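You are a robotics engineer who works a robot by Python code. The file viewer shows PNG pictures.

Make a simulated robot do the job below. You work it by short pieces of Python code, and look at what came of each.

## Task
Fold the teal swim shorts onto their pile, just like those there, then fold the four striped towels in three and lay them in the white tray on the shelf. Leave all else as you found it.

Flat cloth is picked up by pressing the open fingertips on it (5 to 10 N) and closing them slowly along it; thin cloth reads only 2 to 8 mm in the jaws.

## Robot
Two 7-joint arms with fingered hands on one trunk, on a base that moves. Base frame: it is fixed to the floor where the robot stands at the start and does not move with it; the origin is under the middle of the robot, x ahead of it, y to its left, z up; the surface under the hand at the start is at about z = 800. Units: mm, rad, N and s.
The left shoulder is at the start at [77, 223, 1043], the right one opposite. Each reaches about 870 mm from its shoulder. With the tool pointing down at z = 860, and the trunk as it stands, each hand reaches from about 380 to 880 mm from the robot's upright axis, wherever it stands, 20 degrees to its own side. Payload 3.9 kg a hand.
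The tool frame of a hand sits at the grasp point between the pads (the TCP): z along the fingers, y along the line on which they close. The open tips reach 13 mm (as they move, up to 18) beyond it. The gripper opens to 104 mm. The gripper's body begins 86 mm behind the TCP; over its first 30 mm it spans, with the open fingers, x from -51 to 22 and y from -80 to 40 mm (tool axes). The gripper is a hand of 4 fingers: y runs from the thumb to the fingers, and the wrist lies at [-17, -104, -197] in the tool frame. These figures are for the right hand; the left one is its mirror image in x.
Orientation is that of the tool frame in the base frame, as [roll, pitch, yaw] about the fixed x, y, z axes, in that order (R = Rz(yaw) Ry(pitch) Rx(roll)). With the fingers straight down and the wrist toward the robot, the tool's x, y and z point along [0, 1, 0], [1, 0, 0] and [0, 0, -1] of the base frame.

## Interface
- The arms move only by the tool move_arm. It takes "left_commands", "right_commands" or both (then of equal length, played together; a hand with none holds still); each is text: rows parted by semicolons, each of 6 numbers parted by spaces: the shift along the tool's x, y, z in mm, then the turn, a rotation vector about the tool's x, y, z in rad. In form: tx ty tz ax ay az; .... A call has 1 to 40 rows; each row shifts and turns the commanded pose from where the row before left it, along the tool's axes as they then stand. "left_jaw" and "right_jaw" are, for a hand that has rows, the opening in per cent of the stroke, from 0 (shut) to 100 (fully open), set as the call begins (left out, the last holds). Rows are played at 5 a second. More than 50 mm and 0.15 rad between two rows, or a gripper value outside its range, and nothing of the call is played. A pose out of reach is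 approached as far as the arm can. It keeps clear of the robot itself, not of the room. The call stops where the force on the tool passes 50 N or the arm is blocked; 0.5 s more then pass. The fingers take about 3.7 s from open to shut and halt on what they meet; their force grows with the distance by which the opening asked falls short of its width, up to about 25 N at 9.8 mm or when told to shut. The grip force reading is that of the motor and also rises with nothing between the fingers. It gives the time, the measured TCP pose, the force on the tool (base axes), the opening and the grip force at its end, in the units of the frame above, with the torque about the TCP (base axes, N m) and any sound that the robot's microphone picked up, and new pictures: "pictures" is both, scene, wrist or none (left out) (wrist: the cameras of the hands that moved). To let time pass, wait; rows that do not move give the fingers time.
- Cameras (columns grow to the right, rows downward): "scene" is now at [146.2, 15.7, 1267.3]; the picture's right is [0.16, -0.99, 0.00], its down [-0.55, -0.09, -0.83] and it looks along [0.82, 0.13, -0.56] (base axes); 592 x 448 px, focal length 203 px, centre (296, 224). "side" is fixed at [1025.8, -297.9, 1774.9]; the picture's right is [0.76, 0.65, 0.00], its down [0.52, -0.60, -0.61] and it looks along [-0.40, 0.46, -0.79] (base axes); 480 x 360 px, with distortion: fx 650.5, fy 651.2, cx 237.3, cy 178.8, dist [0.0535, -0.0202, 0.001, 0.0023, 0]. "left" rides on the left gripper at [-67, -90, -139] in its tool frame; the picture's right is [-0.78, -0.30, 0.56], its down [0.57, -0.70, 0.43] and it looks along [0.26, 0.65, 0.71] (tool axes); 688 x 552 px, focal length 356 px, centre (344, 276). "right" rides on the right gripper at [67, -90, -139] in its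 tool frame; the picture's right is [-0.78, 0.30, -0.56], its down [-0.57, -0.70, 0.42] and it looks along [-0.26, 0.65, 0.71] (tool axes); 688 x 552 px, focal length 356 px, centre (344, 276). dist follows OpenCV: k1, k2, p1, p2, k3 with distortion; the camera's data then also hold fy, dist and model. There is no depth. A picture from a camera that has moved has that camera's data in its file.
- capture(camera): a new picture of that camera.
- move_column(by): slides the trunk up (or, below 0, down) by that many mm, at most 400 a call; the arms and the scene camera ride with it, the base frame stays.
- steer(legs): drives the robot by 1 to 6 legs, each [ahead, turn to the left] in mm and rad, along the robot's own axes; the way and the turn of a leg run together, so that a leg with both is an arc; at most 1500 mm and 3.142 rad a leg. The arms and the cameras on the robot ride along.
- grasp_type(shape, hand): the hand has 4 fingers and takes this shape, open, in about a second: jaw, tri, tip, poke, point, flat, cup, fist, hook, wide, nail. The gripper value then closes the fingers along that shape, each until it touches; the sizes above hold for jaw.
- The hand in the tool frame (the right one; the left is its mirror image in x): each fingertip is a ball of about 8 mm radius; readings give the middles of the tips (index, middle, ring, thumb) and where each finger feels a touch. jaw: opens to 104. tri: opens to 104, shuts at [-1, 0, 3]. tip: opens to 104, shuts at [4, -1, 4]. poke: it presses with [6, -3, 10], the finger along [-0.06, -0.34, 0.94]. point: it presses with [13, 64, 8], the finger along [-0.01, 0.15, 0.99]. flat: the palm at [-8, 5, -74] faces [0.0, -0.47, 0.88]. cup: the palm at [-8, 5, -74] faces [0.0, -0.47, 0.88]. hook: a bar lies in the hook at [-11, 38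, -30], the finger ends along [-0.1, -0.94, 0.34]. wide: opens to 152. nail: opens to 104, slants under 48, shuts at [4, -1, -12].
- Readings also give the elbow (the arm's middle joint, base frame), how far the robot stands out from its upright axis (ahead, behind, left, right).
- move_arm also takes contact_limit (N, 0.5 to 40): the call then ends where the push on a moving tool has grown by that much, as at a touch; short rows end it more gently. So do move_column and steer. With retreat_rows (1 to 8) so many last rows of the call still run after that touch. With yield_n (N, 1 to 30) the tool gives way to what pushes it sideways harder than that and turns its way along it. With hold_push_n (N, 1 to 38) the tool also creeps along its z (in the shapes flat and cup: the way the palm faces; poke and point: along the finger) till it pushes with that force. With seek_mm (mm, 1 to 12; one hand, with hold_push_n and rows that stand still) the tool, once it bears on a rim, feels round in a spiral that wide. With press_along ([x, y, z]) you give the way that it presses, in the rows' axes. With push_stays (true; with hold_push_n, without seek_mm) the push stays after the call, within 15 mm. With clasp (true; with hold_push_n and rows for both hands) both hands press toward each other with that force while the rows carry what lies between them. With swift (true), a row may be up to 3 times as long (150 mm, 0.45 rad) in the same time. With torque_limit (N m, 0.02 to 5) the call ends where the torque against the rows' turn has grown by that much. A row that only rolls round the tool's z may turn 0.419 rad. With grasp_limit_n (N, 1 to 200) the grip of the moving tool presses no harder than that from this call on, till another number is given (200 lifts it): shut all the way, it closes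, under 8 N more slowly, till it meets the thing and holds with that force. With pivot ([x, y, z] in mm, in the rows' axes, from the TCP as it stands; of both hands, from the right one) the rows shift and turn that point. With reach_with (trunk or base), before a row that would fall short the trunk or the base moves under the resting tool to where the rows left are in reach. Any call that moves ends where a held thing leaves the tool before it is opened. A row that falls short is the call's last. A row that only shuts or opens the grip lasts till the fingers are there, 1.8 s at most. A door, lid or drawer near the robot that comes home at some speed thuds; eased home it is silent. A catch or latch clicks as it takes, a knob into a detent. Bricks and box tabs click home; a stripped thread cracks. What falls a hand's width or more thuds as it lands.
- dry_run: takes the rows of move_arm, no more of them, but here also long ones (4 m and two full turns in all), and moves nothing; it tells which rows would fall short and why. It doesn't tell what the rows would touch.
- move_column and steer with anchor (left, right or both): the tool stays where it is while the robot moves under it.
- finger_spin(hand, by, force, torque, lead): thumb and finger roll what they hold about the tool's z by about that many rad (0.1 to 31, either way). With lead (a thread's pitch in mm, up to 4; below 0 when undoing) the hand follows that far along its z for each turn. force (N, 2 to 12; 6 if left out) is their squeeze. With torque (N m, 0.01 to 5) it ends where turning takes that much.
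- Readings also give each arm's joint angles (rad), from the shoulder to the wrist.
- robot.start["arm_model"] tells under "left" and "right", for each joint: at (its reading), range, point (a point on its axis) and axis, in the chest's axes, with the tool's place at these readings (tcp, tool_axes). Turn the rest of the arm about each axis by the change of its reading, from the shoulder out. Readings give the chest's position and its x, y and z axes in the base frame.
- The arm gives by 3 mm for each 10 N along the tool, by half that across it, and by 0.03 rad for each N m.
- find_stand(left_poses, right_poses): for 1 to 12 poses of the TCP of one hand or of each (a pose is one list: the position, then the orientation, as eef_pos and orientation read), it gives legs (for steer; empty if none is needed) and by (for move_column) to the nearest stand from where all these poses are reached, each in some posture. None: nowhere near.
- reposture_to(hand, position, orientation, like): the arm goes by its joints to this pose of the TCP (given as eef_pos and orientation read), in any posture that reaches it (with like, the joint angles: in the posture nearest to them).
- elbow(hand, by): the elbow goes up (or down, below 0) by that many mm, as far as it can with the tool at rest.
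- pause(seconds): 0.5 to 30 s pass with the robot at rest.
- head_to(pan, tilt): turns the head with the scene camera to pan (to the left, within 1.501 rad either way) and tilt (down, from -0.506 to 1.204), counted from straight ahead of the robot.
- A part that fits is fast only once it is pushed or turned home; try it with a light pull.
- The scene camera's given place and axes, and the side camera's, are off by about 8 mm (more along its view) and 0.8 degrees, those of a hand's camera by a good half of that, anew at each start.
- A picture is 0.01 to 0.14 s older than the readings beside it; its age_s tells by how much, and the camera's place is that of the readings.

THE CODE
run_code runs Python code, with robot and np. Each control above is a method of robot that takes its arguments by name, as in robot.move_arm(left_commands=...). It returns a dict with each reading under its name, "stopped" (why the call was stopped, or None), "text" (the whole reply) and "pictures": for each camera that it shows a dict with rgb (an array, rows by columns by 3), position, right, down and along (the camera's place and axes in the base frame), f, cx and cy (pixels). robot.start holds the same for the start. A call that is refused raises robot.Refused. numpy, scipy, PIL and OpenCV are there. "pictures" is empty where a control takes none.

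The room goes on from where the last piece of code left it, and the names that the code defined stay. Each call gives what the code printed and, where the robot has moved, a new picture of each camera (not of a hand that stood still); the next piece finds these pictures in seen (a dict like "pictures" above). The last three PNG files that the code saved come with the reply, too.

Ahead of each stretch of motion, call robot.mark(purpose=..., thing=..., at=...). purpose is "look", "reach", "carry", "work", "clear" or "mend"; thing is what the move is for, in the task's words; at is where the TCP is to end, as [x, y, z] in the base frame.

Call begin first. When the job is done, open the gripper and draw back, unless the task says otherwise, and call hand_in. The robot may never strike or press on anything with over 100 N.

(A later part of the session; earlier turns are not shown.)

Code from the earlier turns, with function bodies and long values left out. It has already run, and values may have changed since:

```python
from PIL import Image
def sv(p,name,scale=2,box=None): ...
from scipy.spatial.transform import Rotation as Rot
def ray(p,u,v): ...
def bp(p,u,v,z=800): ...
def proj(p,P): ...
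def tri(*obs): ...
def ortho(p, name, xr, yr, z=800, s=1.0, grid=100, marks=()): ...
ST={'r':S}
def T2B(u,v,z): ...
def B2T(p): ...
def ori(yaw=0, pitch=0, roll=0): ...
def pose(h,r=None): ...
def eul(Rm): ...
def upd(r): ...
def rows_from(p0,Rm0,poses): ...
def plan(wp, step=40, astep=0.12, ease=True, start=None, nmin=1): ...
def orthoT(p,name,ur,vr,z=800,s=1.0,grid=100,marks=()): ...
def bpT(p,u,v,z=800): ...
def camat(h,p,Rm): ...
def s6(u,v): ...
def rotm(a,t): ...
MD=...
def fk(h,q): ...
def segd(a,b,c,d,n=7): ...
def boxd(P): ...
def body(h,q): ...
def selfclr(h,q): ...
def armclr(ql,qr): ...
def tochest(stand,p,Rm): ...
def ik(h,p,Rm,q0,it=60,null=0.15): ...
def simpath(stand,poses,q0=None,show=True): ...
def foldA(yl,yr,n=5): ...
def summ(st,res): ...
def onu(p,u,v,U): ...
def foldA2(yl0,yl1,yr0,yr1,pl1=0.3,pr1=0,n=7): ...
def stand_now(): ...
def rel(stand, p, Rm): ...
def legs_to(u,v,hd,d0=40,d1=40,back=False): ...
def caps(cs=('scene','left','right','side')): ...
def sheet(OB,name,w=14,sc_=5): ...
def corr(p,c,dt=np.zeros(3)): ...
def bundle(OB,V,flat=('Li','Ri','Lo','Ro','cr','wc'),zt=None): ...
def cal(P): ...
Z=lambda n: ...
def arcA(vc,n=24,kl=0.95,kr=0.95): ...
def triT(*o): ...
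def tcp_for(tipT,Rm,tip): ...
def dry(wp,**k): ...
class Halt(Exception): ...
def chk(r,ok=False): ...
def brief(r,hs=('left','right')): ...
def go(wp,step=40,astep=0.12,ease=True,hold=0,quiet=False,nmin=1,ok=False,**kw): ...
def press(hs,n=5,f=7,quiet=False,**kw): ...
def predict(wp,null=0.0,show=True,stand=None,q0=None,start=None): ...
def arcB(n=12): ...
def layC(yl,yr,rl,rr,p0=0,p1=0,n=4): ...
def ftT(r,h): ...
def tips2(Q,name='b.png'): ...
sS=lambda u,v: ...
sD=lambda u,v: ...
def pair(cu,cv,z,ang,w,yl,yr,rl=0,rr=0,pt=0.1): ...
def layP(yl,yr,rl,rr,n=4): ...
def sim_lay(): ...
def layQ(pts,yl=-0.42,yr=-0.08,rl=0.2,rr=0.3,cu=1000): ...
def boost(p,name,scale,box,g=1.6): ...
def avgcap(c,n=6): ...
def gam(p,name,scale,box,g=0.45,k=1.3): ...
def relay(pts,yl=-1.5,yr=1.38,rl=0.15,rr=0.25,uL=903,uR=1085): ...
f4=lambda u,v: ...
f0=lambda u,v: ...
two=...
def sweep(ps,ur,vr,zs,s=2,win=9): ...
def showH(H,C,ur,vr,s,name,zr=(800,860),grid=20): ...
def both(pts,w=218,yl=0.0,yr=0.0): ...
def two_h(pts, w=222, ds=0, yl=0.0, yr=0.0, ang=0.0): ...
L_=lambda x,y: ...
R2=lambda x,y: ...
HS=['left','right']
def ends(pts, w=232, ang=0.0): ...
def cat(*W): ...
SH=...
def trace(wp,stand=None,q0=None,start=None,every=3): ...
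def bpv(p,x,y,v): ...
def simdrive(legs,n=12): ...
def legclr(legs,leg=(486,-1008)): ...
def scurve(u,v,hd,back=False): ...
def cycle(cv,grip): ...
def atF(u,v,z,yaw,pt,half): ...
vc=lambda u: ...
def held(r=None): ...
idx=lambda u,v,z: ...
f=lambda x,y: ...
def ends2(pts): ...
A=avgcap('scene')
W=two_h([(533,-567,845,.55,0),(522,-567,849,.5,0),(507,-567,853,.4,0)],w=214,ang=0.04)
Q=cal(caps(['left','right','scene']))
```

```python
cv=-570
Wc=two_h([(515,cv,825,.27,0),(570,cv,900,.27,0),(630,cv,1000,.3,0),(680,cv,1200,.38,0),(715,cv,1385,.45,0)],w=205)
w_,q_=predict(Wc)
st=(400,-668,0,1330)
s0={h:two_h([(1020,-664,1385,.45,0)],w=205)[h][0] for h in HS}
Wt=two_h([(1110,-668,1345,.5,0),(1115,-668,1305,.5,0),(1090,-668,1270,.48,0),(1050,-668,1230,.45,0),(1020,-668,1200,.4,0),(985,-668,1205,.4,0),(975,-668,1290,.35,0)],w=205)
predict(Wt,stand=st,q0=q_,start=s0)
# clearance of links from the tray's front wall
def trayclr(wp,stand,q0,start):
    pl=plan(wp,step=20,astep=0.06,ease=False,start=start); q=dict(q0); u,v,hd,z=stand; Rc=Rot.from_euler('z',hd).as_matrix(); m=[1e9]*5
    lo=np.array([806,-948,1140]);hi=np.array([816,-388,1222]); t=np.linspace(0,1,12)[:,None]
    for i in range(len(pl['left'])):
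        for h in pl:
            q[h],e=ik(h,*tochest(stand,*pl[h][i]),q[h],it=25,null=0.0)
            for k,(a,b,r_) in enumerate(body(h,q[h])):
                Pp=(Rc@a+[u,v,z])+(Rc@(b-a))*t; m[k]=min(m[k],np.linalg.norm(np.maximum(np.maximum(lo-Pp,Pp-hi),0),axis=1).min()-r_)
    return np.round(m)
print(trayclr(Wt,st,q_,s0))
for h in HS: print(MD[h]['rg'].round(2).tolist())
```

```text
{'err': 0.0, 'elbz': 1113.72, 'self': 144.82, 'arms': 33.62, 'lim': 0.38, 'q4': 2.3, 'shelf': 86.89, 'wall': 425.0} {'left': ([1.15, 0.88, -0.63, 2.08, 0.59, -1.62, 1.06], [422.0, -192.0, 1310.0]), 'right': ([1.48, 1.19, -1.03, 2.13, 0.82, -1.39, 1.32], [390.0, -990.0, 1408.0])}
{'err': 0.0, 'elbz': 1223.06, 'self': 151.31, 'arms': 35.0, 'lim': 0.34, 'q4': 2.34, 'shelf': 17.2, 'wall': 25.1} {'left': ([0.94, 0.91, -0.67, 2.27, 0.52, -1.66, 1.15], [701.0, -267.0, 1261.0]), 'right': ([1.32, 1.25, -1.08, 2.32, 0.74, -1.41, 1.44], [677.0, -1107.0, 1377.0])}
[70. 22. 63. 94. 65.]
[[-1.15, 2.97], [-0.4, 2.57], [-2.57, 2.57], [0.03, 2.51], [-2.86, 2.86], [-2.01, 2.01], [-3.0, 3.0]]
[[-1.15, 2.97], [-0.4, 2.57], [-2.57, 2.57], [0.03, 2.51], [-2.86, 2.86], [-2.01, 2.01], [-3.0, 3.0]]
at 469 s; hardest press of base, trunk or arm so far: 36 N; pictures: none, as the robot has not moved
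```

```python
robot.mark(purpose='reach',thing='blue striped towel',at=T2B(503,-462,823).round().tolist())
W={'left':[(T2B(501,-461,842),ori(0.04,0.32)),(T2B(502,-462,830),ori(0.04,0.27))],'right':[(T2B(511,-673,842),ori(0.04,0.32)),(T2B(512,-672,830),ori(0.04,0.27))]}
r=go(W,step=12,quiet=True)
r=press(HS,5,5)
Q=cal(caps(['left','right'])); tips2(Q,'b.png')
for h in HS:
    p,Rm=pose(h); print(h,[B2T(p+Rm@np.array(t)).round() .tolist() for t in ST['r'][h+'_fingertips']])
```

```text
t=471.0 stopped=None
 left T[ 503.3 -462.3  823.6] y[0.96 0.04 0.27] z[ 0.27  0.01 -0.96] F[-0.2, 0.5, 4.1] open 45.5 gf 0.0
    q[0.15, 0.8, -1.31, 1.84, -0.68, -1.09, 1.8] elbow[ 212. -163. 1114.]
 right T[ 513.8 -672.   823.5] y[0.96 0.04 0.27] z[ 0.27  0.01 -0.96] F[-0.4, -0.1, 1.1] open 47.0 gf 0.2
    q[0.59, 0.87, -1.76, 1.85, -0.52, -1.17, 2.08] elbow[ 314. -986. 1164.]
 base T[  95. -574.] hd 0.003 chest z 1331
   left_mean force : [0.09, 0.38, 1.12]
   left_touch : [None, None, None, [-3.0, -35.4, 13.3]]
   right_mean force : [-0.18, 0.25, 0.29]
   right_touch : [None, None, None, [3.9, -37.0, 13.3]]
left [[535.0, -471.0, 828.0], [533.0, -450.0, 827.0], [531.0, -429.0, 831.0], [474.0, -462.0, 812.0]]
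right [[544.0, -660.0, 828.0], [544.0, -682.0, 829.0], [545.0, -703.0, 831.0], [484.0, -673.0, 812.0]]
at 471 s; hardest press of base, trunk or arm so far: 36 N; pictures: scene, right, left, side, b.png
```

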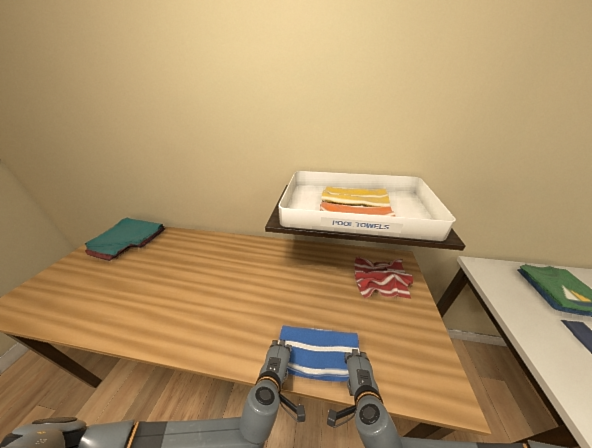

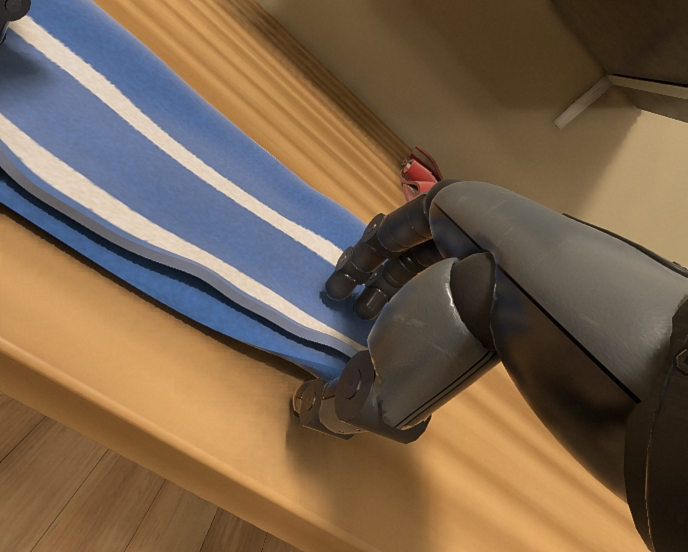

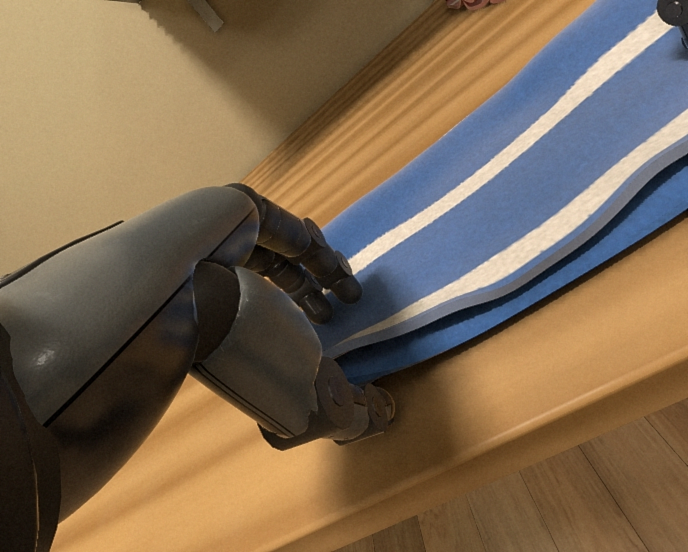

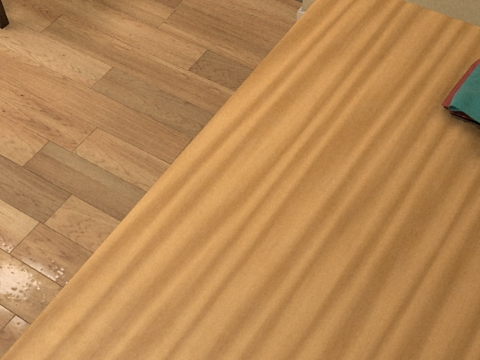

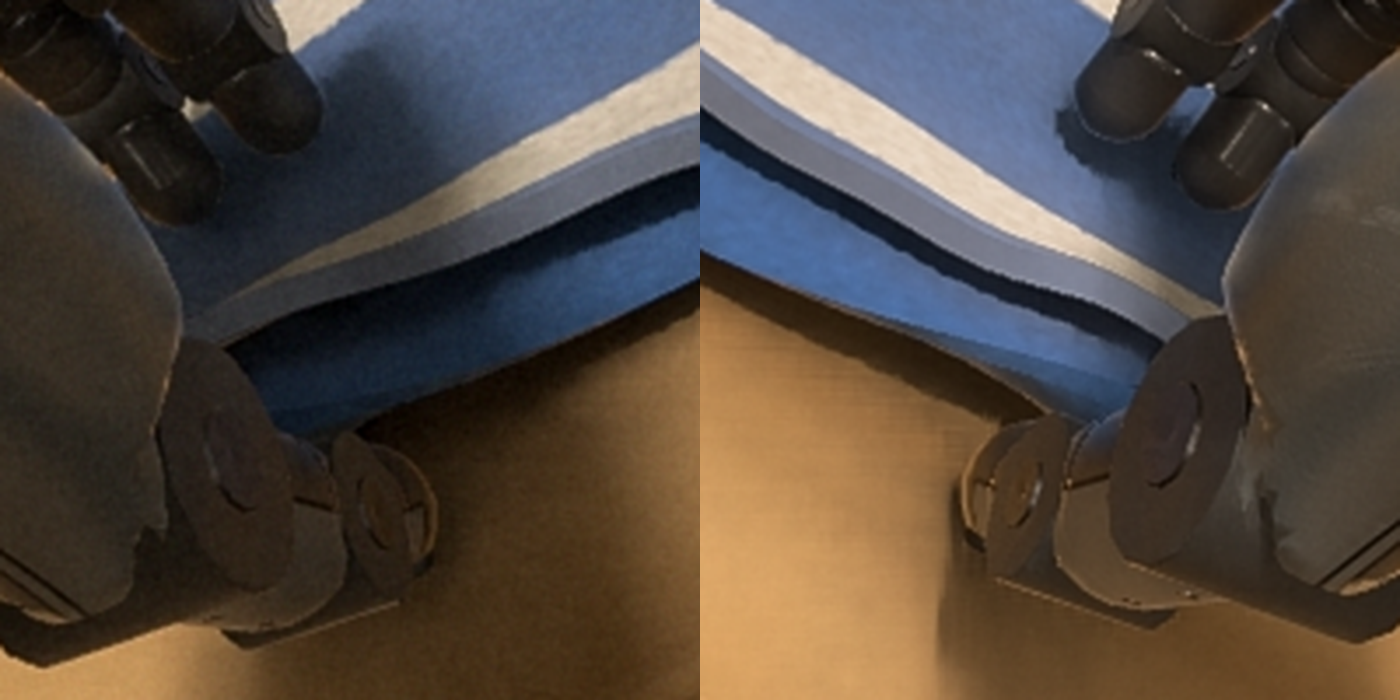

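```python
rows='; '.join(['0 2.25 1.25 0 0 0']*7+['0 0 0 0 0 0']*3)
r=chk(robot.move_arm(left_commands=rows,right_commands=rows,left_jaw=0,right_jaw=0)); brief(r); print(held())
Q=cal(caps(['left','right'])); tips2(Q,'b.png')
```

```text
t=473.5 stopped=None
 left T[ 521.6 -462.3  820.8] y[0.96 0.03 0.28] z[ 0.28  0.01 -0.96] F[0.8, -1.4, 5.2] open 4.5 gf 25.2
    q[0.17, 0.78, -1.29, 1.8, -0.66, -1.06, 1.8] elbow[ 220. -169. 1111.]
 right T[ 532.3 -670.2  822.3] y[0.96 0.04 0.27] z[ 0.27  0.01 -0.96] F[0.1, 1.6, 5.1] open 2.0 gf 24.6
    q[0.61, 0.85, -1.74, 1.81, -0.5, -1.14, 2.07] elbow[ 319. -981. 1164.]
 base T[  95. -574.] hd 0.003 chest z 1331
   left_mean force : [0.33, -0.99, 5.65]
   right_mean force : [0.03, 1.63, 5.02]
{'left': 20.6, 'right': 20.6}
at 474 s; hardest press of base, trunk or arm so far: 36 N; pictures: scene, right, left, side, b.png
```

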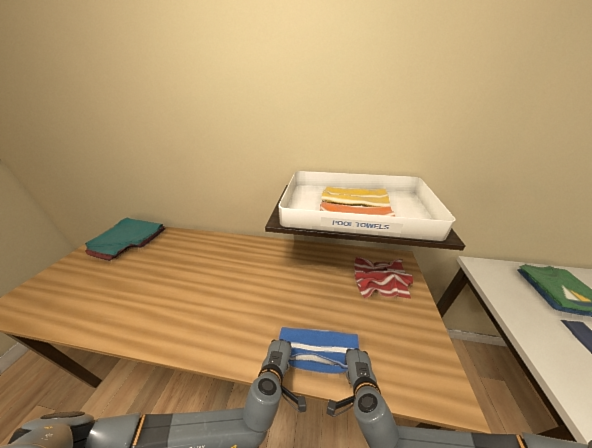

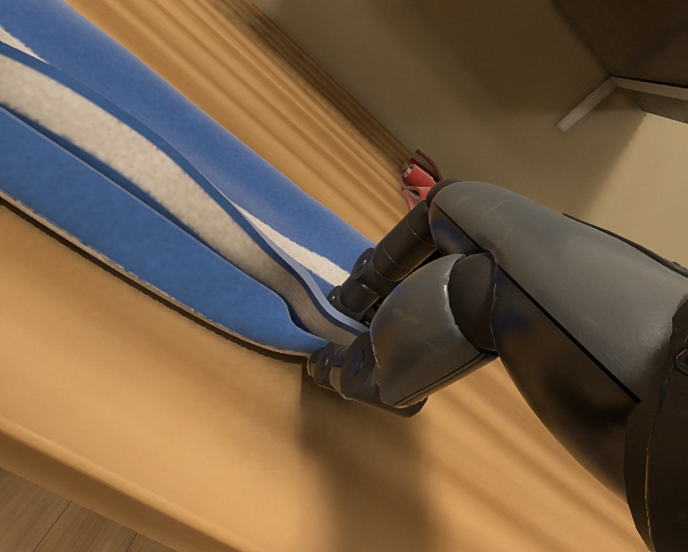

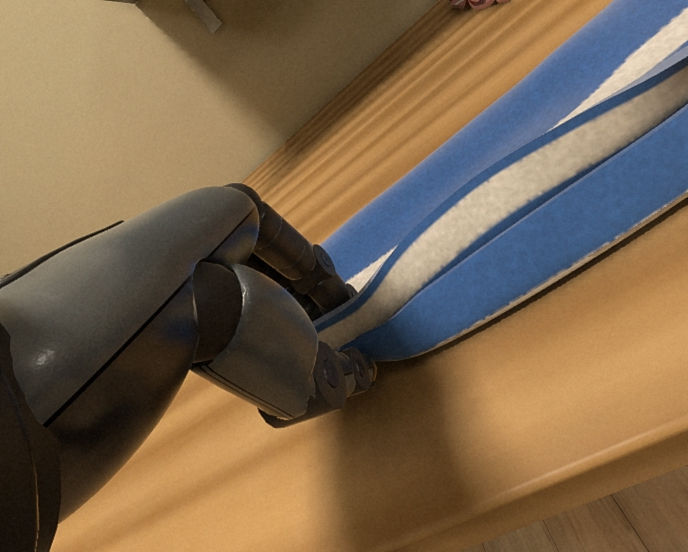

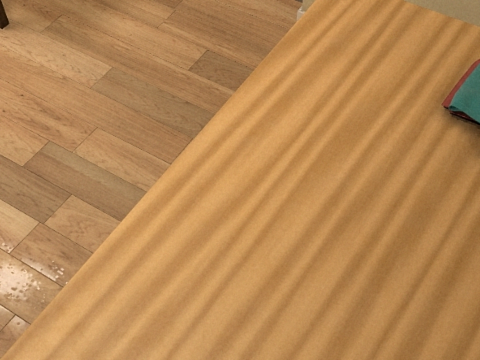

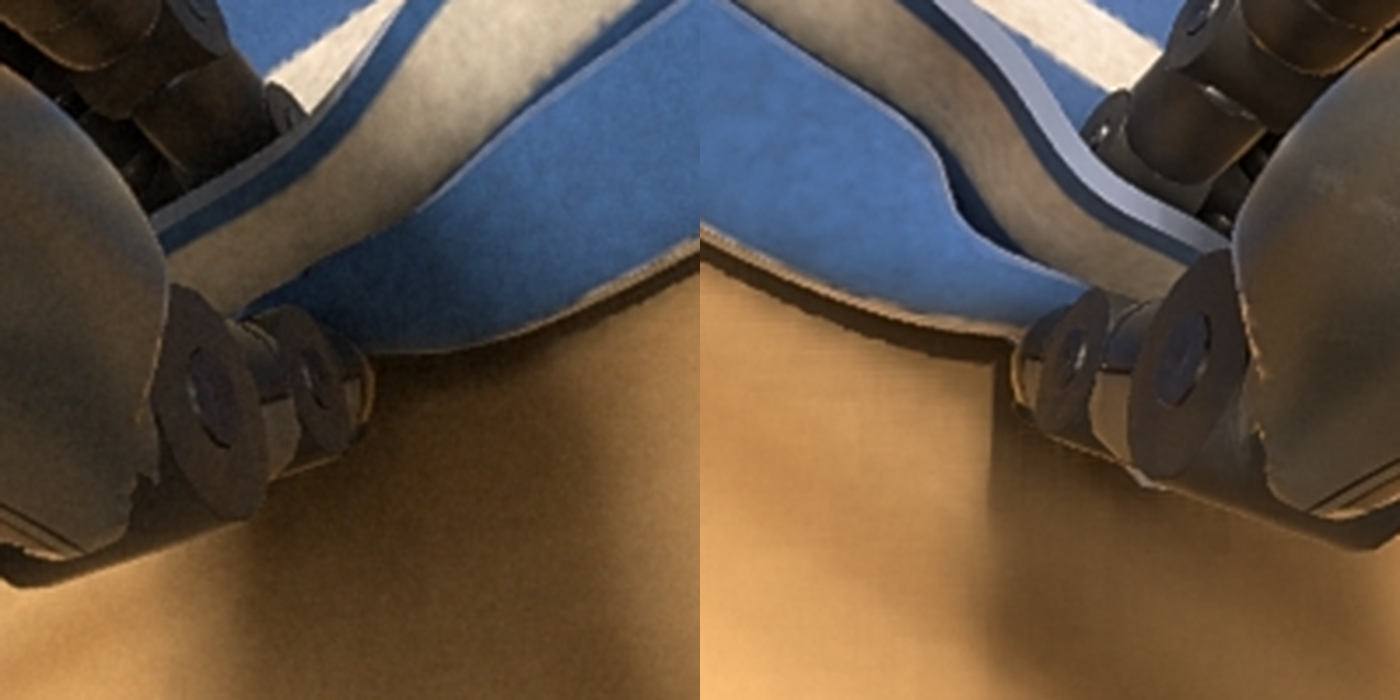

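```python
robot.mark(purpose='carry',thing='blue striped towel',at=T2B(1020,-564,1200).round().tolist())
W=cat(two_h([(535,-566,848,.27,0),(575,-566,905,.27,0)],w=208,ang=0.045),two_h([(630,-568,1000,.3,0)],w=208,ang=0.025))
assert dry(W)
r=go(W,step=28); print(held())
Q=cal(caps(['left','right','scene'])); gam(Q['scene'],'a.png',5,(240,270,400,400),g=0.7,k=1.1)
```

```text
7 rows: every row is in reach
t=475.9 stopped=None
 left T[ 628.3 -462.6  996.6] y[0.96 0.03 0.28] z[ 0.28  0.   -0.96] F[0.8, -2.0, 0.0] open 0.0 gf 24.7
    q[0.44, 0.88, -1.07, 2.11, -0.14, -1.24, 1.44] elbow[ 292. -153. 1158.]
 right T[ 633.2 -671.9  996.3] y[0.96 0.02 0.29] z[ 0.29  0.01 -0.96] F[-0.6, 2.4, -0.2] open 0.0 gf 24.5
    q[0.89, 1.05, -1.53, 2.13, -0.04, -1.18, 1.78] elbow[  361. -1005.  1252.]
 base T[  95. -574.] hd 0.003 chest z 1331
{'left': 20.4, 'right': 20.2}
at 476 s; hardest press of base, trunk or arm so far: 36 N; pictures: scene, right, left, side, a.png
```

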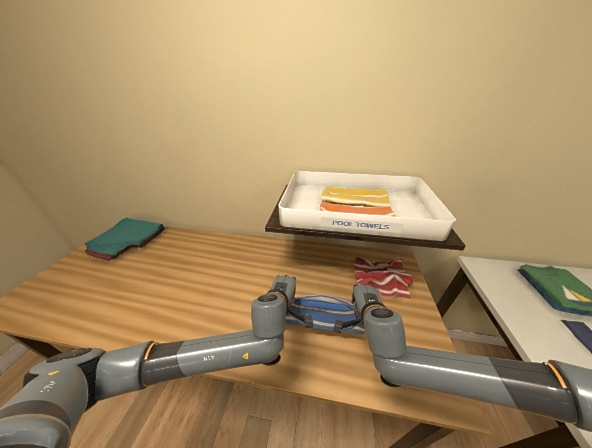

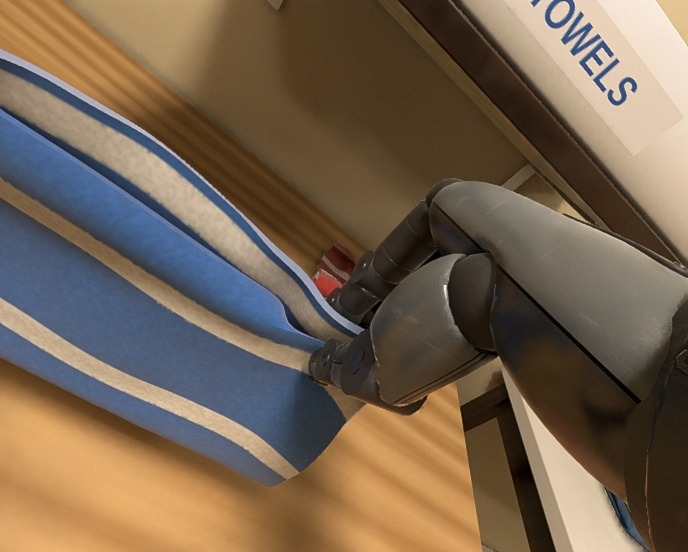

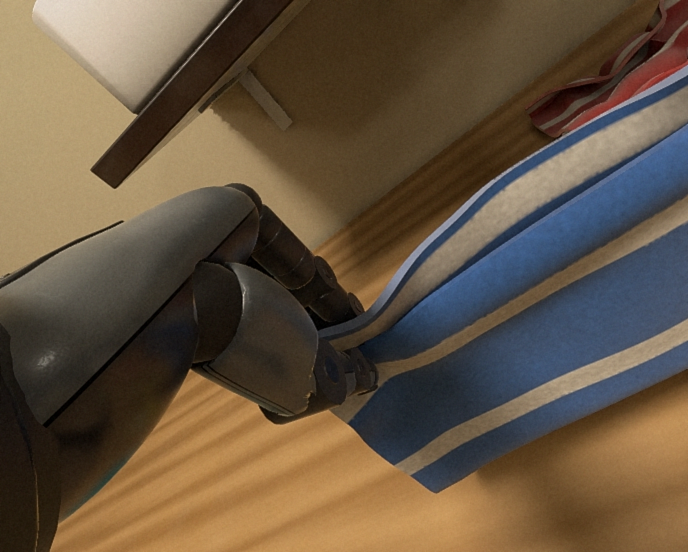

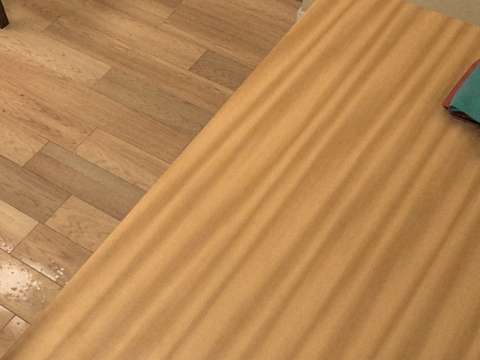

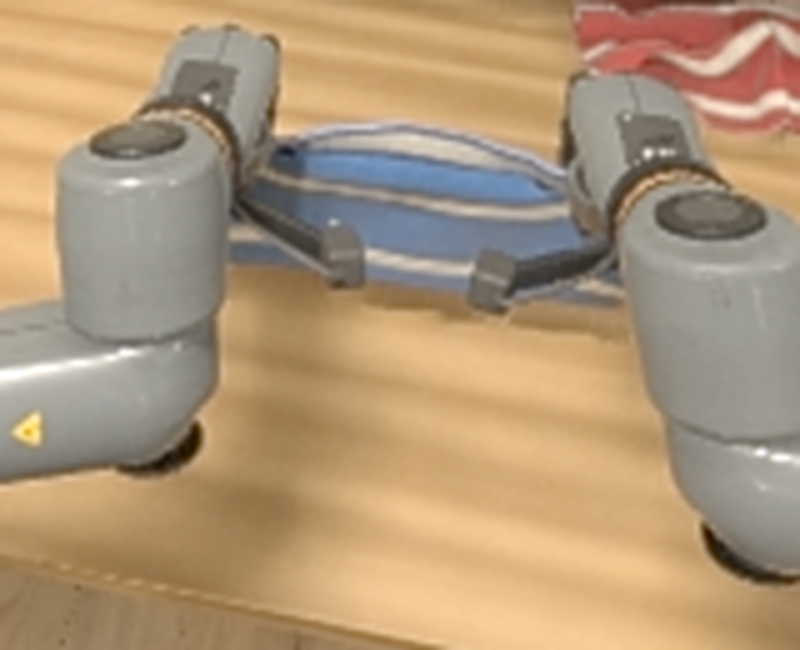

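```python
W=two_h([(680,-571,1200,.38,0),(712,-572,1385,.45,0)],w=207,ang=0.003)
predict(W); assert dry(W)
r=go(W,step=42); print(held())
Q=cal(caps(['left','right','scene'])); gam(Q['scene'],'a.png',4,(200,100,440,280),g=0.7,k=1.1)
legs=scurve(398,-668,0); print(legs,legclr(legs))
```

```text
{'err': 0.0, 'elbz': 1163.48, 'self': 158.36, 'arms': 36.75, 'lim': 0.36, 'q4': 2.3, 'shelf': 86.3, 'wall': 427.69} {'left': ([1.15, 0.87, -0.62, 2.09, 0.58, -1.64, 1.06], [423.0, -194.0, 1307.0]), 'right': ([1.51, 1.22, -1.06, 2.14, 0.83, -1.37, 1.33], [384.0, -994.0, 1415.0])}
11 rows: every row is in reach
t=481.5 stopped=None
 left T[ 709.3 -469.9 1384.9] y[0.9  0.   0.44] z[ 0.44  0.01 -0.9 ] F[0.2, 0.2, 0.2] open 0.0 gf 24.9
    q[1.14, 0.86, -0.61, 2.09, 0.57, -1.65, 1.05] elbow[ 422. -196. 1304.]
 right T[ 711.6 -674.3 1384.1] y[0.9  0.01 0.44] z[ 0.44 -0.   -0.9 ] F[-0.1, 0.6, -0.3] open 0.0 gf 25.6
    q[1.52, 1.22, -1.09, 2.14, 0.83, -1.36, 1.33] elbow[ 381. -994. 1417.]
 base T[  95. -574.] hd 0.003 chest z 1331
{'left': 20.4, 'right': 20.1}
[[160.9, -0.607], [160.9, 0.604]] 35.96158413735681
at 482 s; hardest press of base, trunk or arm so far: 36 N; pictures: scene, right, left, side, a.png
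```

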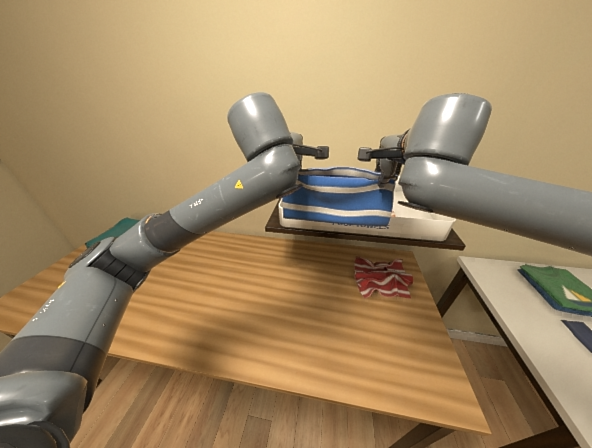

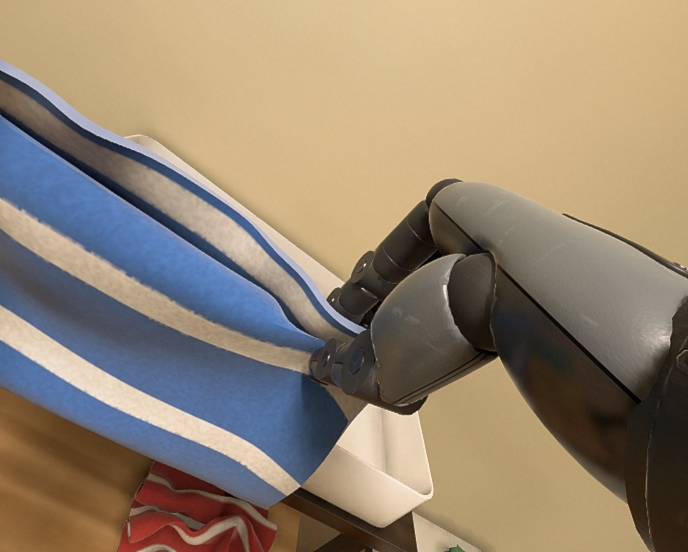

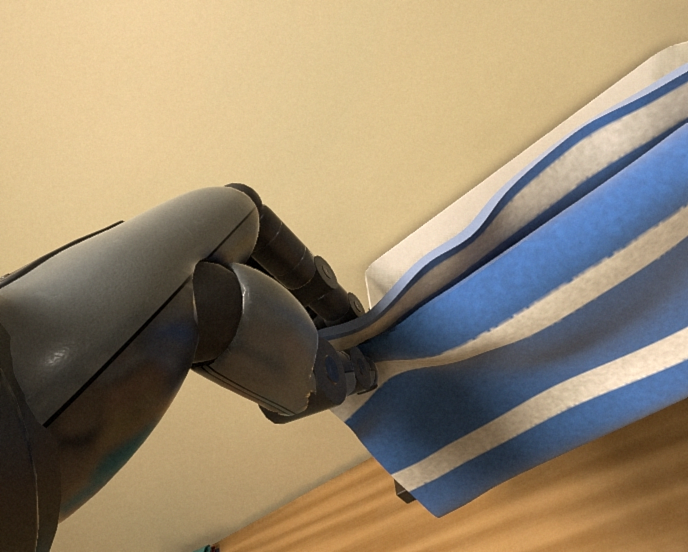

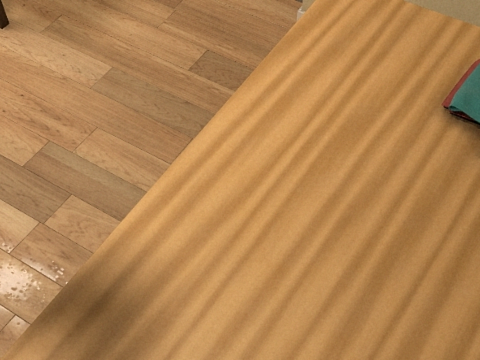

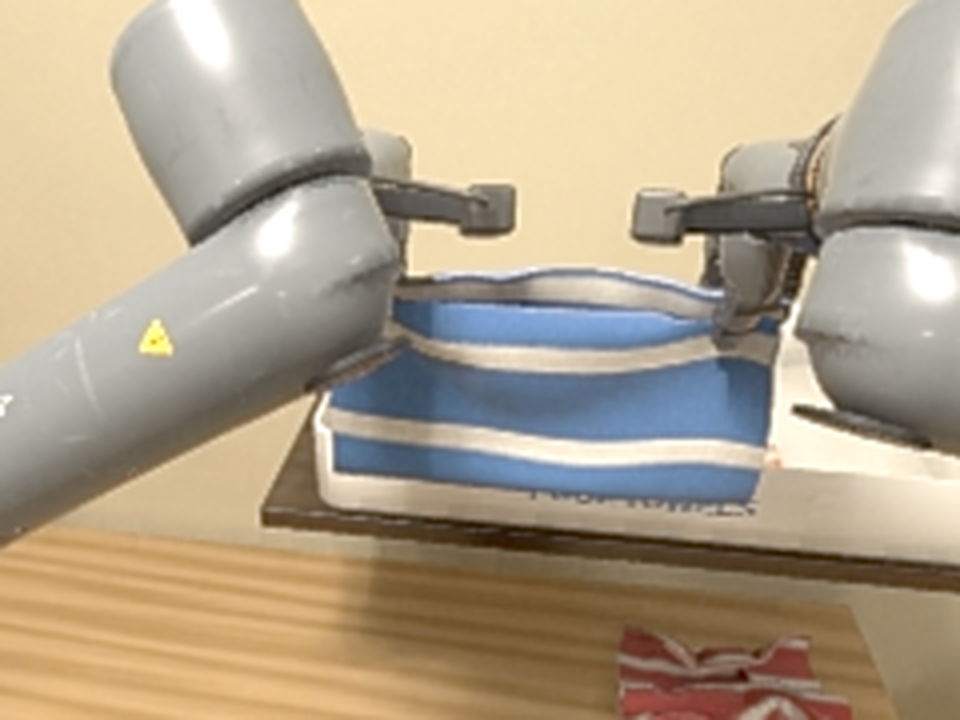

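```python
print(triT((Q['scene'],283.3,217.5),(Q['left'],438,516))); print(triT((Q['scene'],388.3,225),(Q['right'],268,508)))
from PIL import ImageDraw
def projT(p,X):
    d=T2B(*X)-np.array(p['position']); z=d@np.array(p['along']); return p['cx']+p['f']*(d@np.array(p['right']))/z,p['cy']+p['f']*(d@np.array(p['down']))/z,z
def armpts(h,q=None,st=None):
    st=st or stand_now(); q=np.array(ST['r'][h+'_joint angles']) if q is None else q
    o=fk(h,q); Rc=Rot.from_euler('z',st[2]).as_matrix()
    return [Rc@x+[st[0],st[1],st[3]] for x in o[2]],[Rc@x for x in o[3]]
s=2.5; I=Image.fromarray(Q['scene']['rgb']).resize((int(592*s),int(448*s)),Image.LANCZOS); D=ImageDraw.Draw(I)
for h in HS:
    P_,A_=armpts(h)
    for k,(X,a) in enumerate(zip(P_,A_)):
        print(h,k+1,X.round(),a.round(2))
        if k>=3:
            x,y,z=projT(Q['scene'],X); x2,y2,_=projT(Q['scene'],X+a*50); r_=50*203/z*s
            D.ellipse([x*s-r_,y*s-r_,x*s+r_,y*s+r_],outline=(255,0,0)); D.line([x*s,y*s,x2*s,y2*s],fill=(0,255,0)); D.text((x*s,y*s),str(k+1),fill=(255,255,0))
I.save('a.png')
```

```text
[ 692. -440. 1260.] [array([-0.2, -0.1]), array([ 0.9, -0.1])]
[ 692.4741868  -440.30988974 1260.4200239 ]
[ 703. -719. 1258.] [array([ 0.3, -0.1]), array([-1.2, -0.2])]
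[ 703.19509939 -718.9389112  1257.86257383]
left 1 [ 165. -420. 1331.] [ 0.   -0.96 -0.3 ]
left 2 [ 183. -354. 1342.] [ 0.42 -0.27  0.87]
left 3 [ 250. -301. 1327.] [-0.77 -0.62  0.18]
left 4 [ 424. -195. 1304.] [ 0.16 -0.45 -0.88]
left 5 [ 470. -283. 1358.] [-0.16  0.87 -0.47]
left 6 [ 531. -454. 1516.] [-0.39 -0.5  -0.78]
left 7 [ 580. -453. 1491.] [-0.89 -0.01  0.45]
right 1 [ 166. -727. 1331.] [ 0.   -0.96  0.3 ]
right 2 [ 186. -791. 1350.] [-0.04 -0.3  -0.95]
right 3 [ 239. -857. 1368.] [ 0.61 -0.77  0.21]
right 4 [ 384. -993. 1417.] [-0.33 -0.01  0.94]
right 5 [ 442. -898. 1438.] [0.28 0.95 0.1 ]
right 6 [ 535. -691. 1516.] [ 0.44 -0.23  0.87]
right 7 [ 584. -691. 1490.] [ 0.89  0.   -0.46]
at 482 s; hardest press of base, trunk or arm so far: 36 N; pictures: a.png
```

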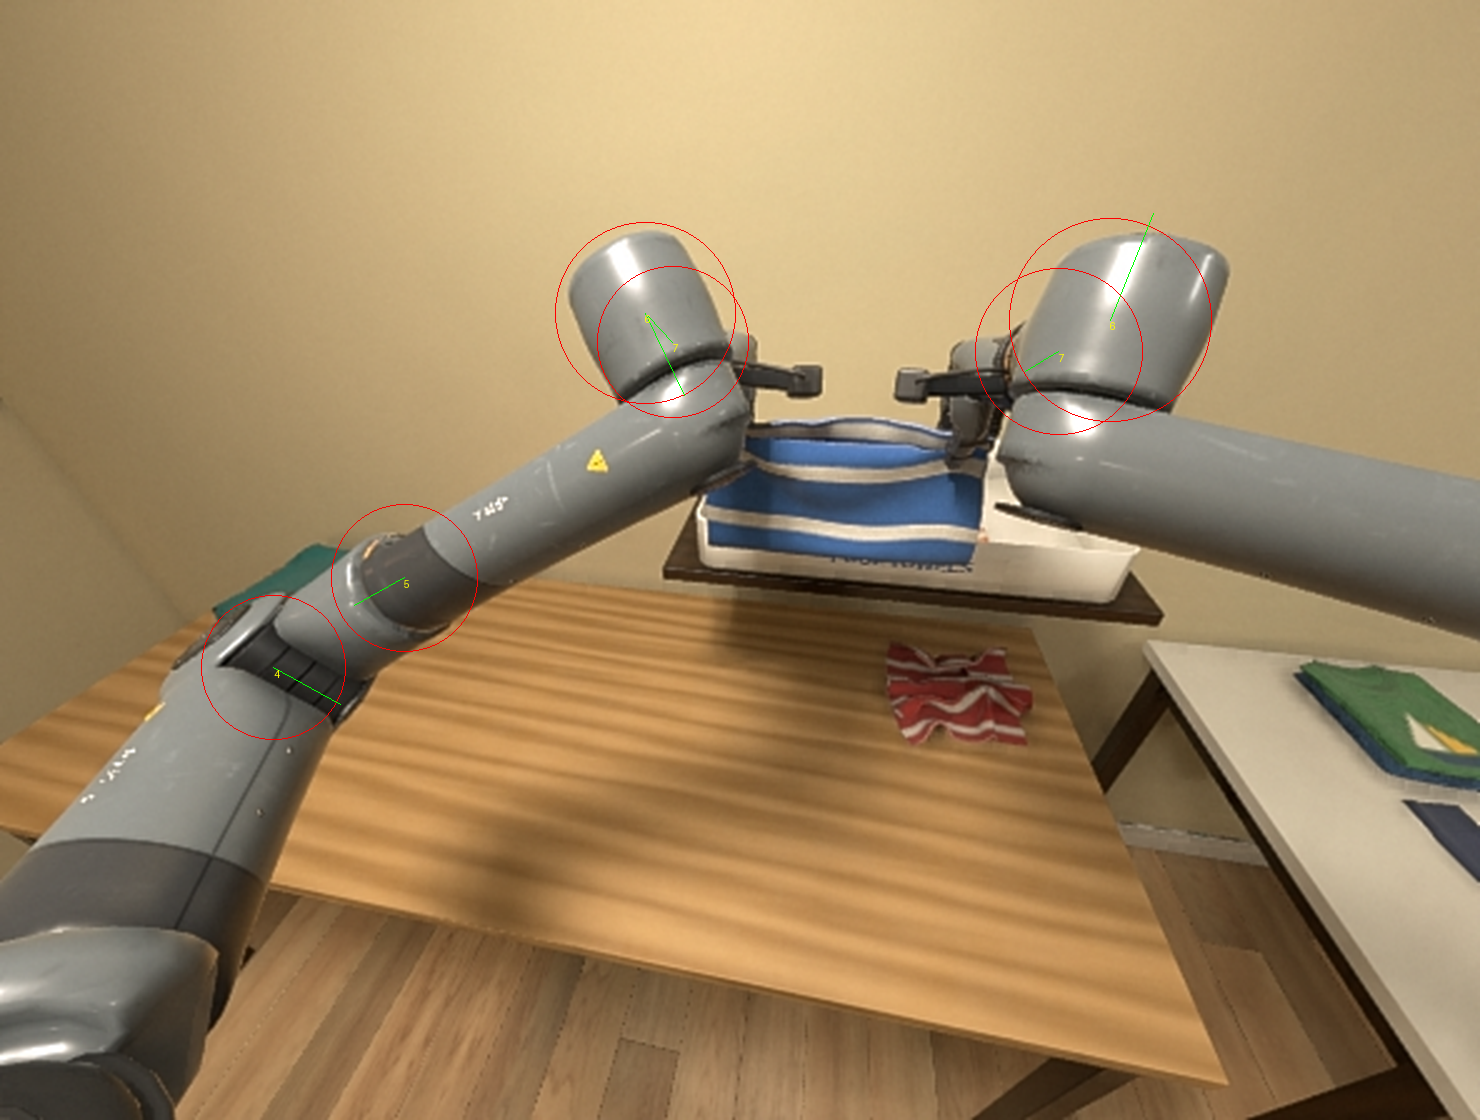

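```python
def body2(h,q):
    p,Rm,pts,ax=fk(h,q); sg=1 if h=='right' else -1
    a5,a6=ax[4],ax[5]; t=np.linalg.lstsq(np.c_[a5,-a6],pts[5]-pts[4],rcond=None)[0]; W5=pts[4]+a5*t[0]; d=(W5-pts[5]); n=np.linalg.norm(d); d/=n
    return [(pts[2],pts[3],58),(pts[3],W5,45),(pts[5]-d*25,W5+d*22,45),(pts[5],p+Rm@[-13*sg,-20,-80],42),(p+Rm@[-13*sg,-20,-80],p+Rm@[0,0,-25],35),(p+Rm@[67*sg,-90,-139],p+Rm@[30*sg,-90,-150],18)],n
print(body2('left',np.array(ST['r']['left_joint angles']))[1])
def trayclr(wp,stand=None,q0=None,start=None):
    stand=stand or stand_now(); pl=plan(wp,step=20,astep=0.06,ease=False,start=start); q=dict(q0 or {h:np.array(ST['r'][h+'_joint angles']) for h in HS}); u,v,hd,z=stand; Rc=Rot.from_euler('z',hd).as_matrix(); m={h:[1e9]*6 for h in pl}
    boxes=[(np.array([806,-948,1140]),np.array([816,-388,1222])),(np.array([806,-394,1140]),np.array([1165,-386,1222])),(np.array([806,-950,1140]),np.array([1165,-942,1222])),SH]; t=np.linspace(0,1,12)[:,None]
    for i in range(len(pl['left'])):
        for h in pl:
            q[h],e=ik(h,*tochest(stand,*pl[h][i]),q[h],it=25,null=0.0)
            for k,(a,b,r_) in enumerate(body2(h,q[h])[0]):
                Pp=(Rc@a+[u,v,z])+(Rc@(b-a))*t
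                for lo,hi in boxes: m[h][k]=min(m[h][k],np.linalg.norm(np.maximum(np.maximum(lo-Pp,Pp-hi),0),axis=1).min()-r_)
    return {h:np.round(m[h]).tolist() for h in m}
for bu,cz in[(398,1331),(370,1331),(398,1390)]:
    st=(bu,-668,0,cz); s0={h:two_h([(616+bu,-666,1385+cz-1331,.45,0)],w=205)[h][0] for h in HS}
    Wt=two_h([(1110,-664,1340,.45,0),(1122,-664,1300,.42,0),(1092,-664,1277,.35,0),(1056,-664,1251,.28,0),(1026,-664,1220,.22,0),(1008,-664,1197,.18,0),(985,-664,1203,.15,0),(975,-664,1290,.2,0)],w=206)
    predict(Wt,stand=st,start=s0); print(trayclr(Wt,st,None,s0))
```

```text
61.61454352044812
{'err': 0.0, 'elbz': 1233.47, 'self': 148.3, 'arms': 35.3, 'lim': 0.26, 'q4': 2.25, 'shelf': 16.21, 'wall': 18.98} {'left': ([0.99, 0.87, -0.61, 2.19, 0.7, -1.74, 1.1], [710.0, -278.0, 1269.0]), 'right': ([1.43, 1.23, -1.11, 2.23, 0.97, -1.41, 1.38], [683.0, -1096.0, 1398.0])}
{'left': [59.0, 29.0, 51.0, 92.0, 49.0, 102.0], 'right': [143.0, 62.0, 44.0, 92.0, 49.0, 102.0]}
{'err': 0.0, 'elbz': 1237.83, 'self': 143.51, 'arms': 35.25, 'lim': 0.32, 'q4': 2.14, 'shelf': 15.8, 'wall': 19.45} {'left': ([1.03, 0.85, -0.64, 2.08, 0.69, -1.69, 1.06], [689.0, -286.0, 1273.0]), 'right': ([1.44, 1.18, -1.13, 2.13, 0.96, -1.38, 1.34], [666.0, -1086.0, 1396.0])}
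{'left': [67.0, 35.0, 53.0, 92.0, 48.0, 102.0], 'right': [142.0, 63.0, 46.0, 92.0, 48.0, 102.0]}
{'err': 0.0, 'elbz': 1269.88, 'self': 148.56, 'arms': 35.23, 'lim': 0.36, 'q4': 2.27, 'shelf': 15.69, 'wall': 18.61} {'left': ([0.87, 0.88, -0.69, 2.22, 0.57, -1.64, 1.13], [691.0, -268.0, 1301.0]), 'right': ([1.33, 1.21, -1.19, 2.27, 0.81, -1.35, 1.45], [683.0, -1100.0, 1433.0])}
{'left': [88.0, 46.0, 49.0, 92.0, 48.0, 102.0], 'right': [172.0, 61.0, 44.0, 92.0, 48.0, 102.0]}
at 482 s; hardest press of base, trunk or arm so far: 36 N; pictures: none, as the robot has not moved
```

```python
legs=scurve(376,-664,0); print(legs,legclr(legs))
r=chk(robot.steer(legs=legs)); brief(r); print(held())
Q=cal(caps(['left','right','scene'])); gam(Q['scene'],'a.png',4,(180,100,500,330),g=0.8,k=1.0)
two(Q,(780,1200),(-980,-360),1168,'b.png',s=1.2,grid=50)
```

```text
[[149.7, -0.625], [149.7, 0.622]] 42.056726061508925
t=487.8 stopped=None
 left T[ 991.2 -557.5 1383.7] y[0.9  0.01 0.44] z[ 0.44  0.01 -0.9 ] F[0.2, 0.2, 0.5] open 0.0 gf 24.7
    q[1.14, 0.86, -0.61, 2.09, 0.56, -1.65, 1.05] elbow[ 703. -285. 1304.]
 right T[ 994.2 -762.5 1384. ] y[0.9  0.01 0.44] z[ 0.44 -0.   -0.9 ] F[-0.1, 0.5, -0.1] open 0.0 gf 25.1
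    q[1.52, 1.22, -1.08, 2.14, 0.83, -1.36, 1.34] elbow[  664. -1083.  1417.]
 base T[ 374. -665.] hd 0.008 chest z 1331
{'left': 19.6, 'right': 20.1}
at 488 s; hardest press of base, trunk or arm so far: 36 N; pictures: scene, right, left, side, a.png, b.png
```

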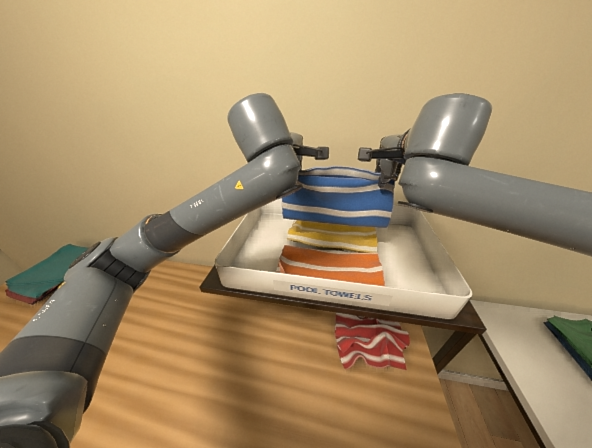

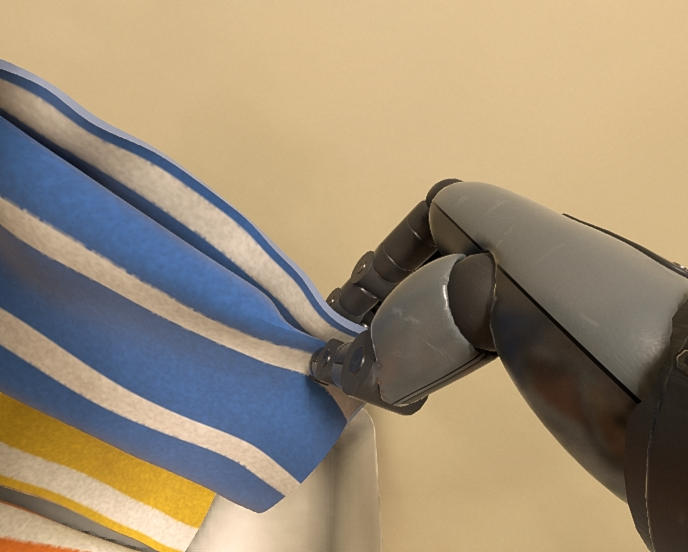

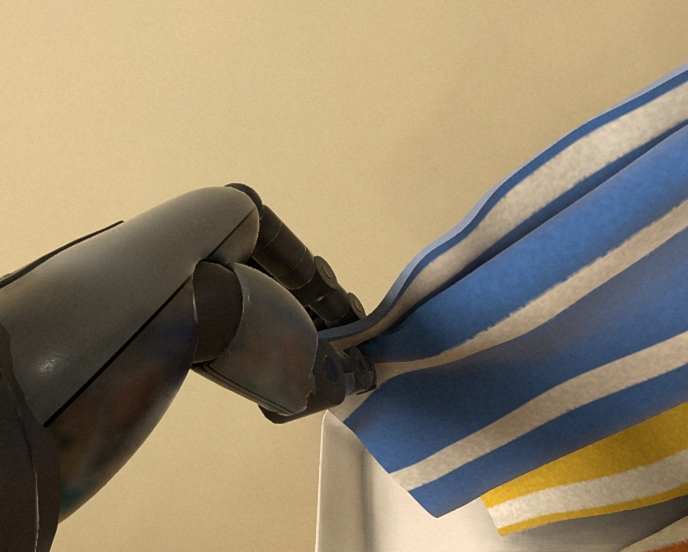

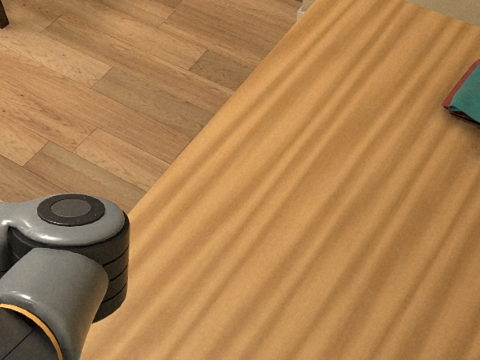

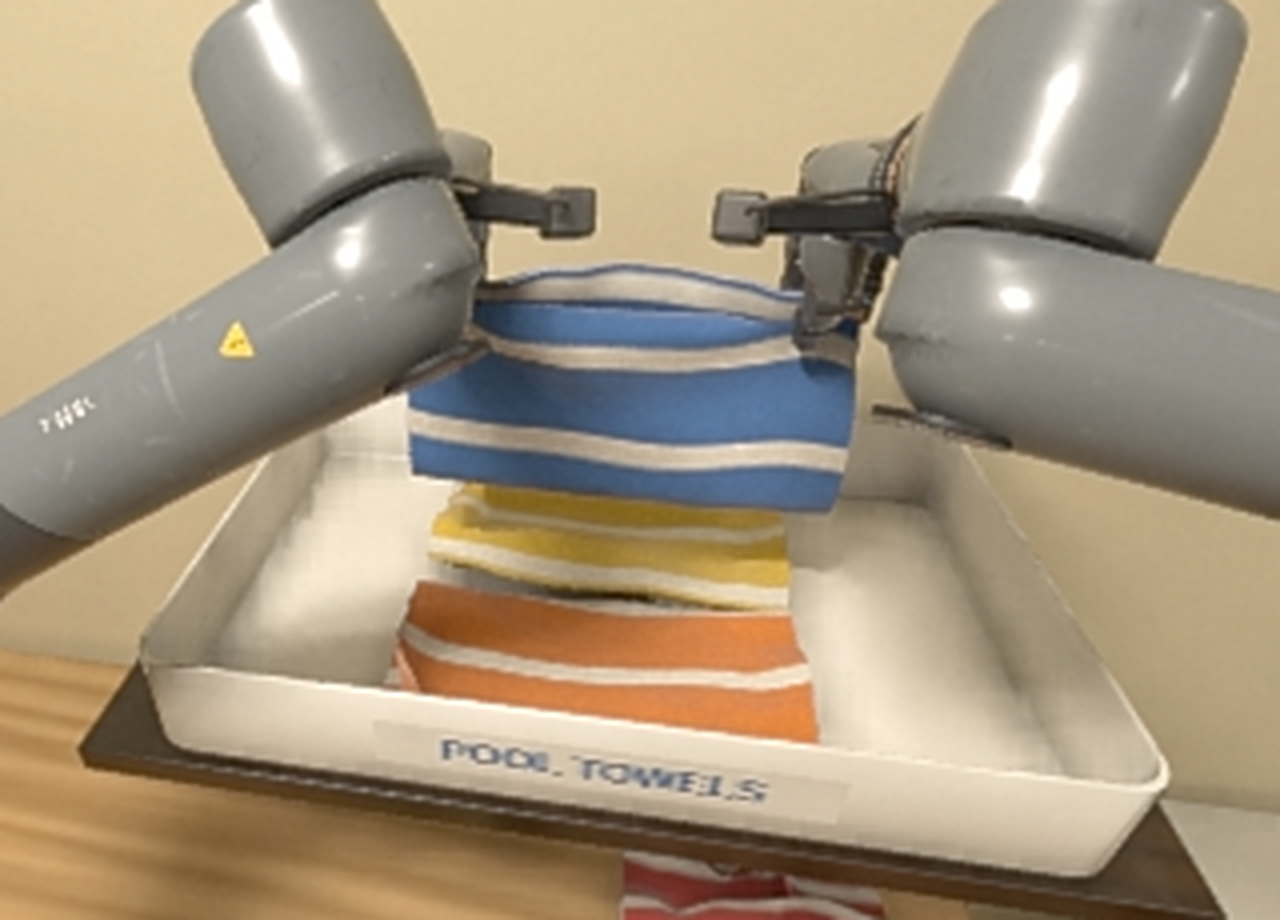

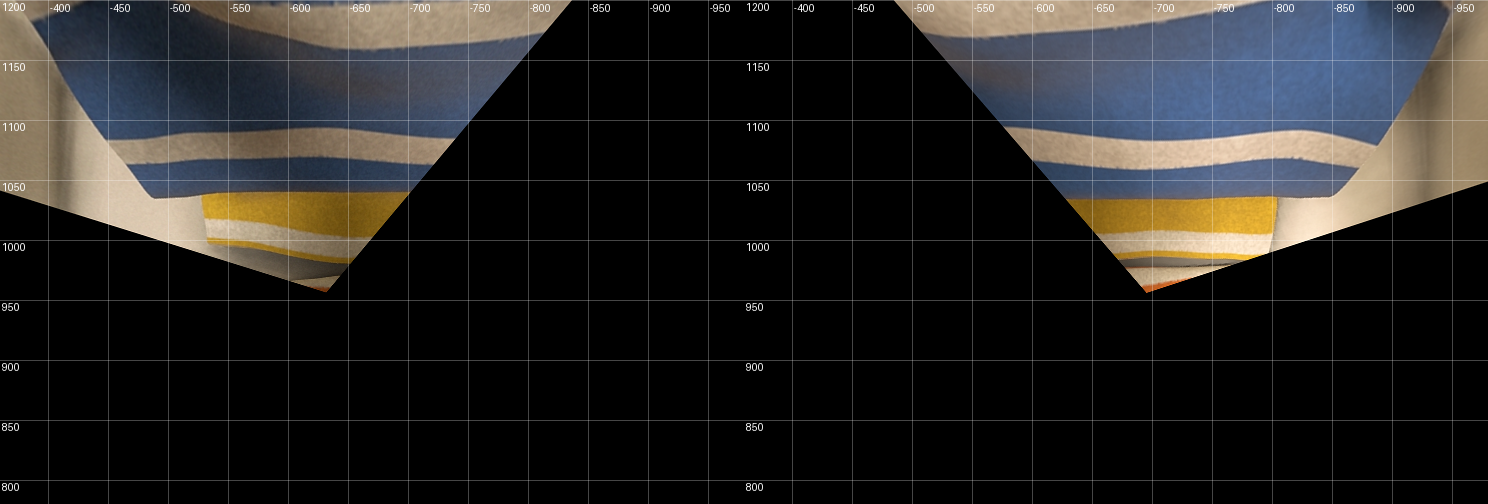

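```python
W=two_h([(1080,-660,1360,.45,0),(1122,-660,1312,.43,0)],w=206,ang=-0.005)
predict(W); print(trayclr(W)); assert dry(W)
r=go(W,step=26); print(held())
Q=cal(caps(['left','right','scene'])); gam(Q['scene'],'a.png',6,(230,170,450,310),g=0.8,k=1.0)
```

```text
{'err': 0.0, 'elbz': 1290.42, 'self': 143.23, 'arms': 35.0, 'lim': 0.42, 'q4': 2.06, 'shelf': 108.11, 'wall': 17.49} {'left': ([1.17, 0.72, -0.77, 1.6, 0.48, -1.27, 0.95], [720.0, -323.0, 1290.0]), 'right': ([1.47, 0.96, -1.22, 1.67, 0.69, -1.11, 1.25], [712.0, -1033.0, 1380.0])}
{'left': [69.0, 58.0, 147.0, 173.0, 160.0, 226.0], 'right': [144.0, 120.0, 135.0, 185.0, 160.0, 226.0]}
5 rows: every row is in reach
t=492.8 stopped=None
 left T[1121.8 -557.5 1312.1] y[ 0.91 -0.01  0.42] z[ 0.42 -0.   -0.91] F[0.3, -0.4, 0.1] open 0.0 gf 24.9
    q[1.17, 0.73, -0.77, 1.62, 0.48, -1.27, 0.96] elbow[ 721. -320. 1289.]
 right T[1121.  -763.3 1311.6] y[ 0.91 -0.    0.42] z[ 0.42 -0.   -0.91] F[-0.4, 1.0, -0.4] open 0.0 gf 24.5
    q[1.46, 0.96, -1.22, 1.67, 0.68, -1.12, 1.25] elbow[  712. -1034.  1378.]
 base T[ 374. -665.] hd 0.008 chest z 1330
{'left': 19.6, 'right': 20.1}
at 493 s; hardest press of base, trunk or arm so far: 36 N; pictures: scene, right, left, side, a.png
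```

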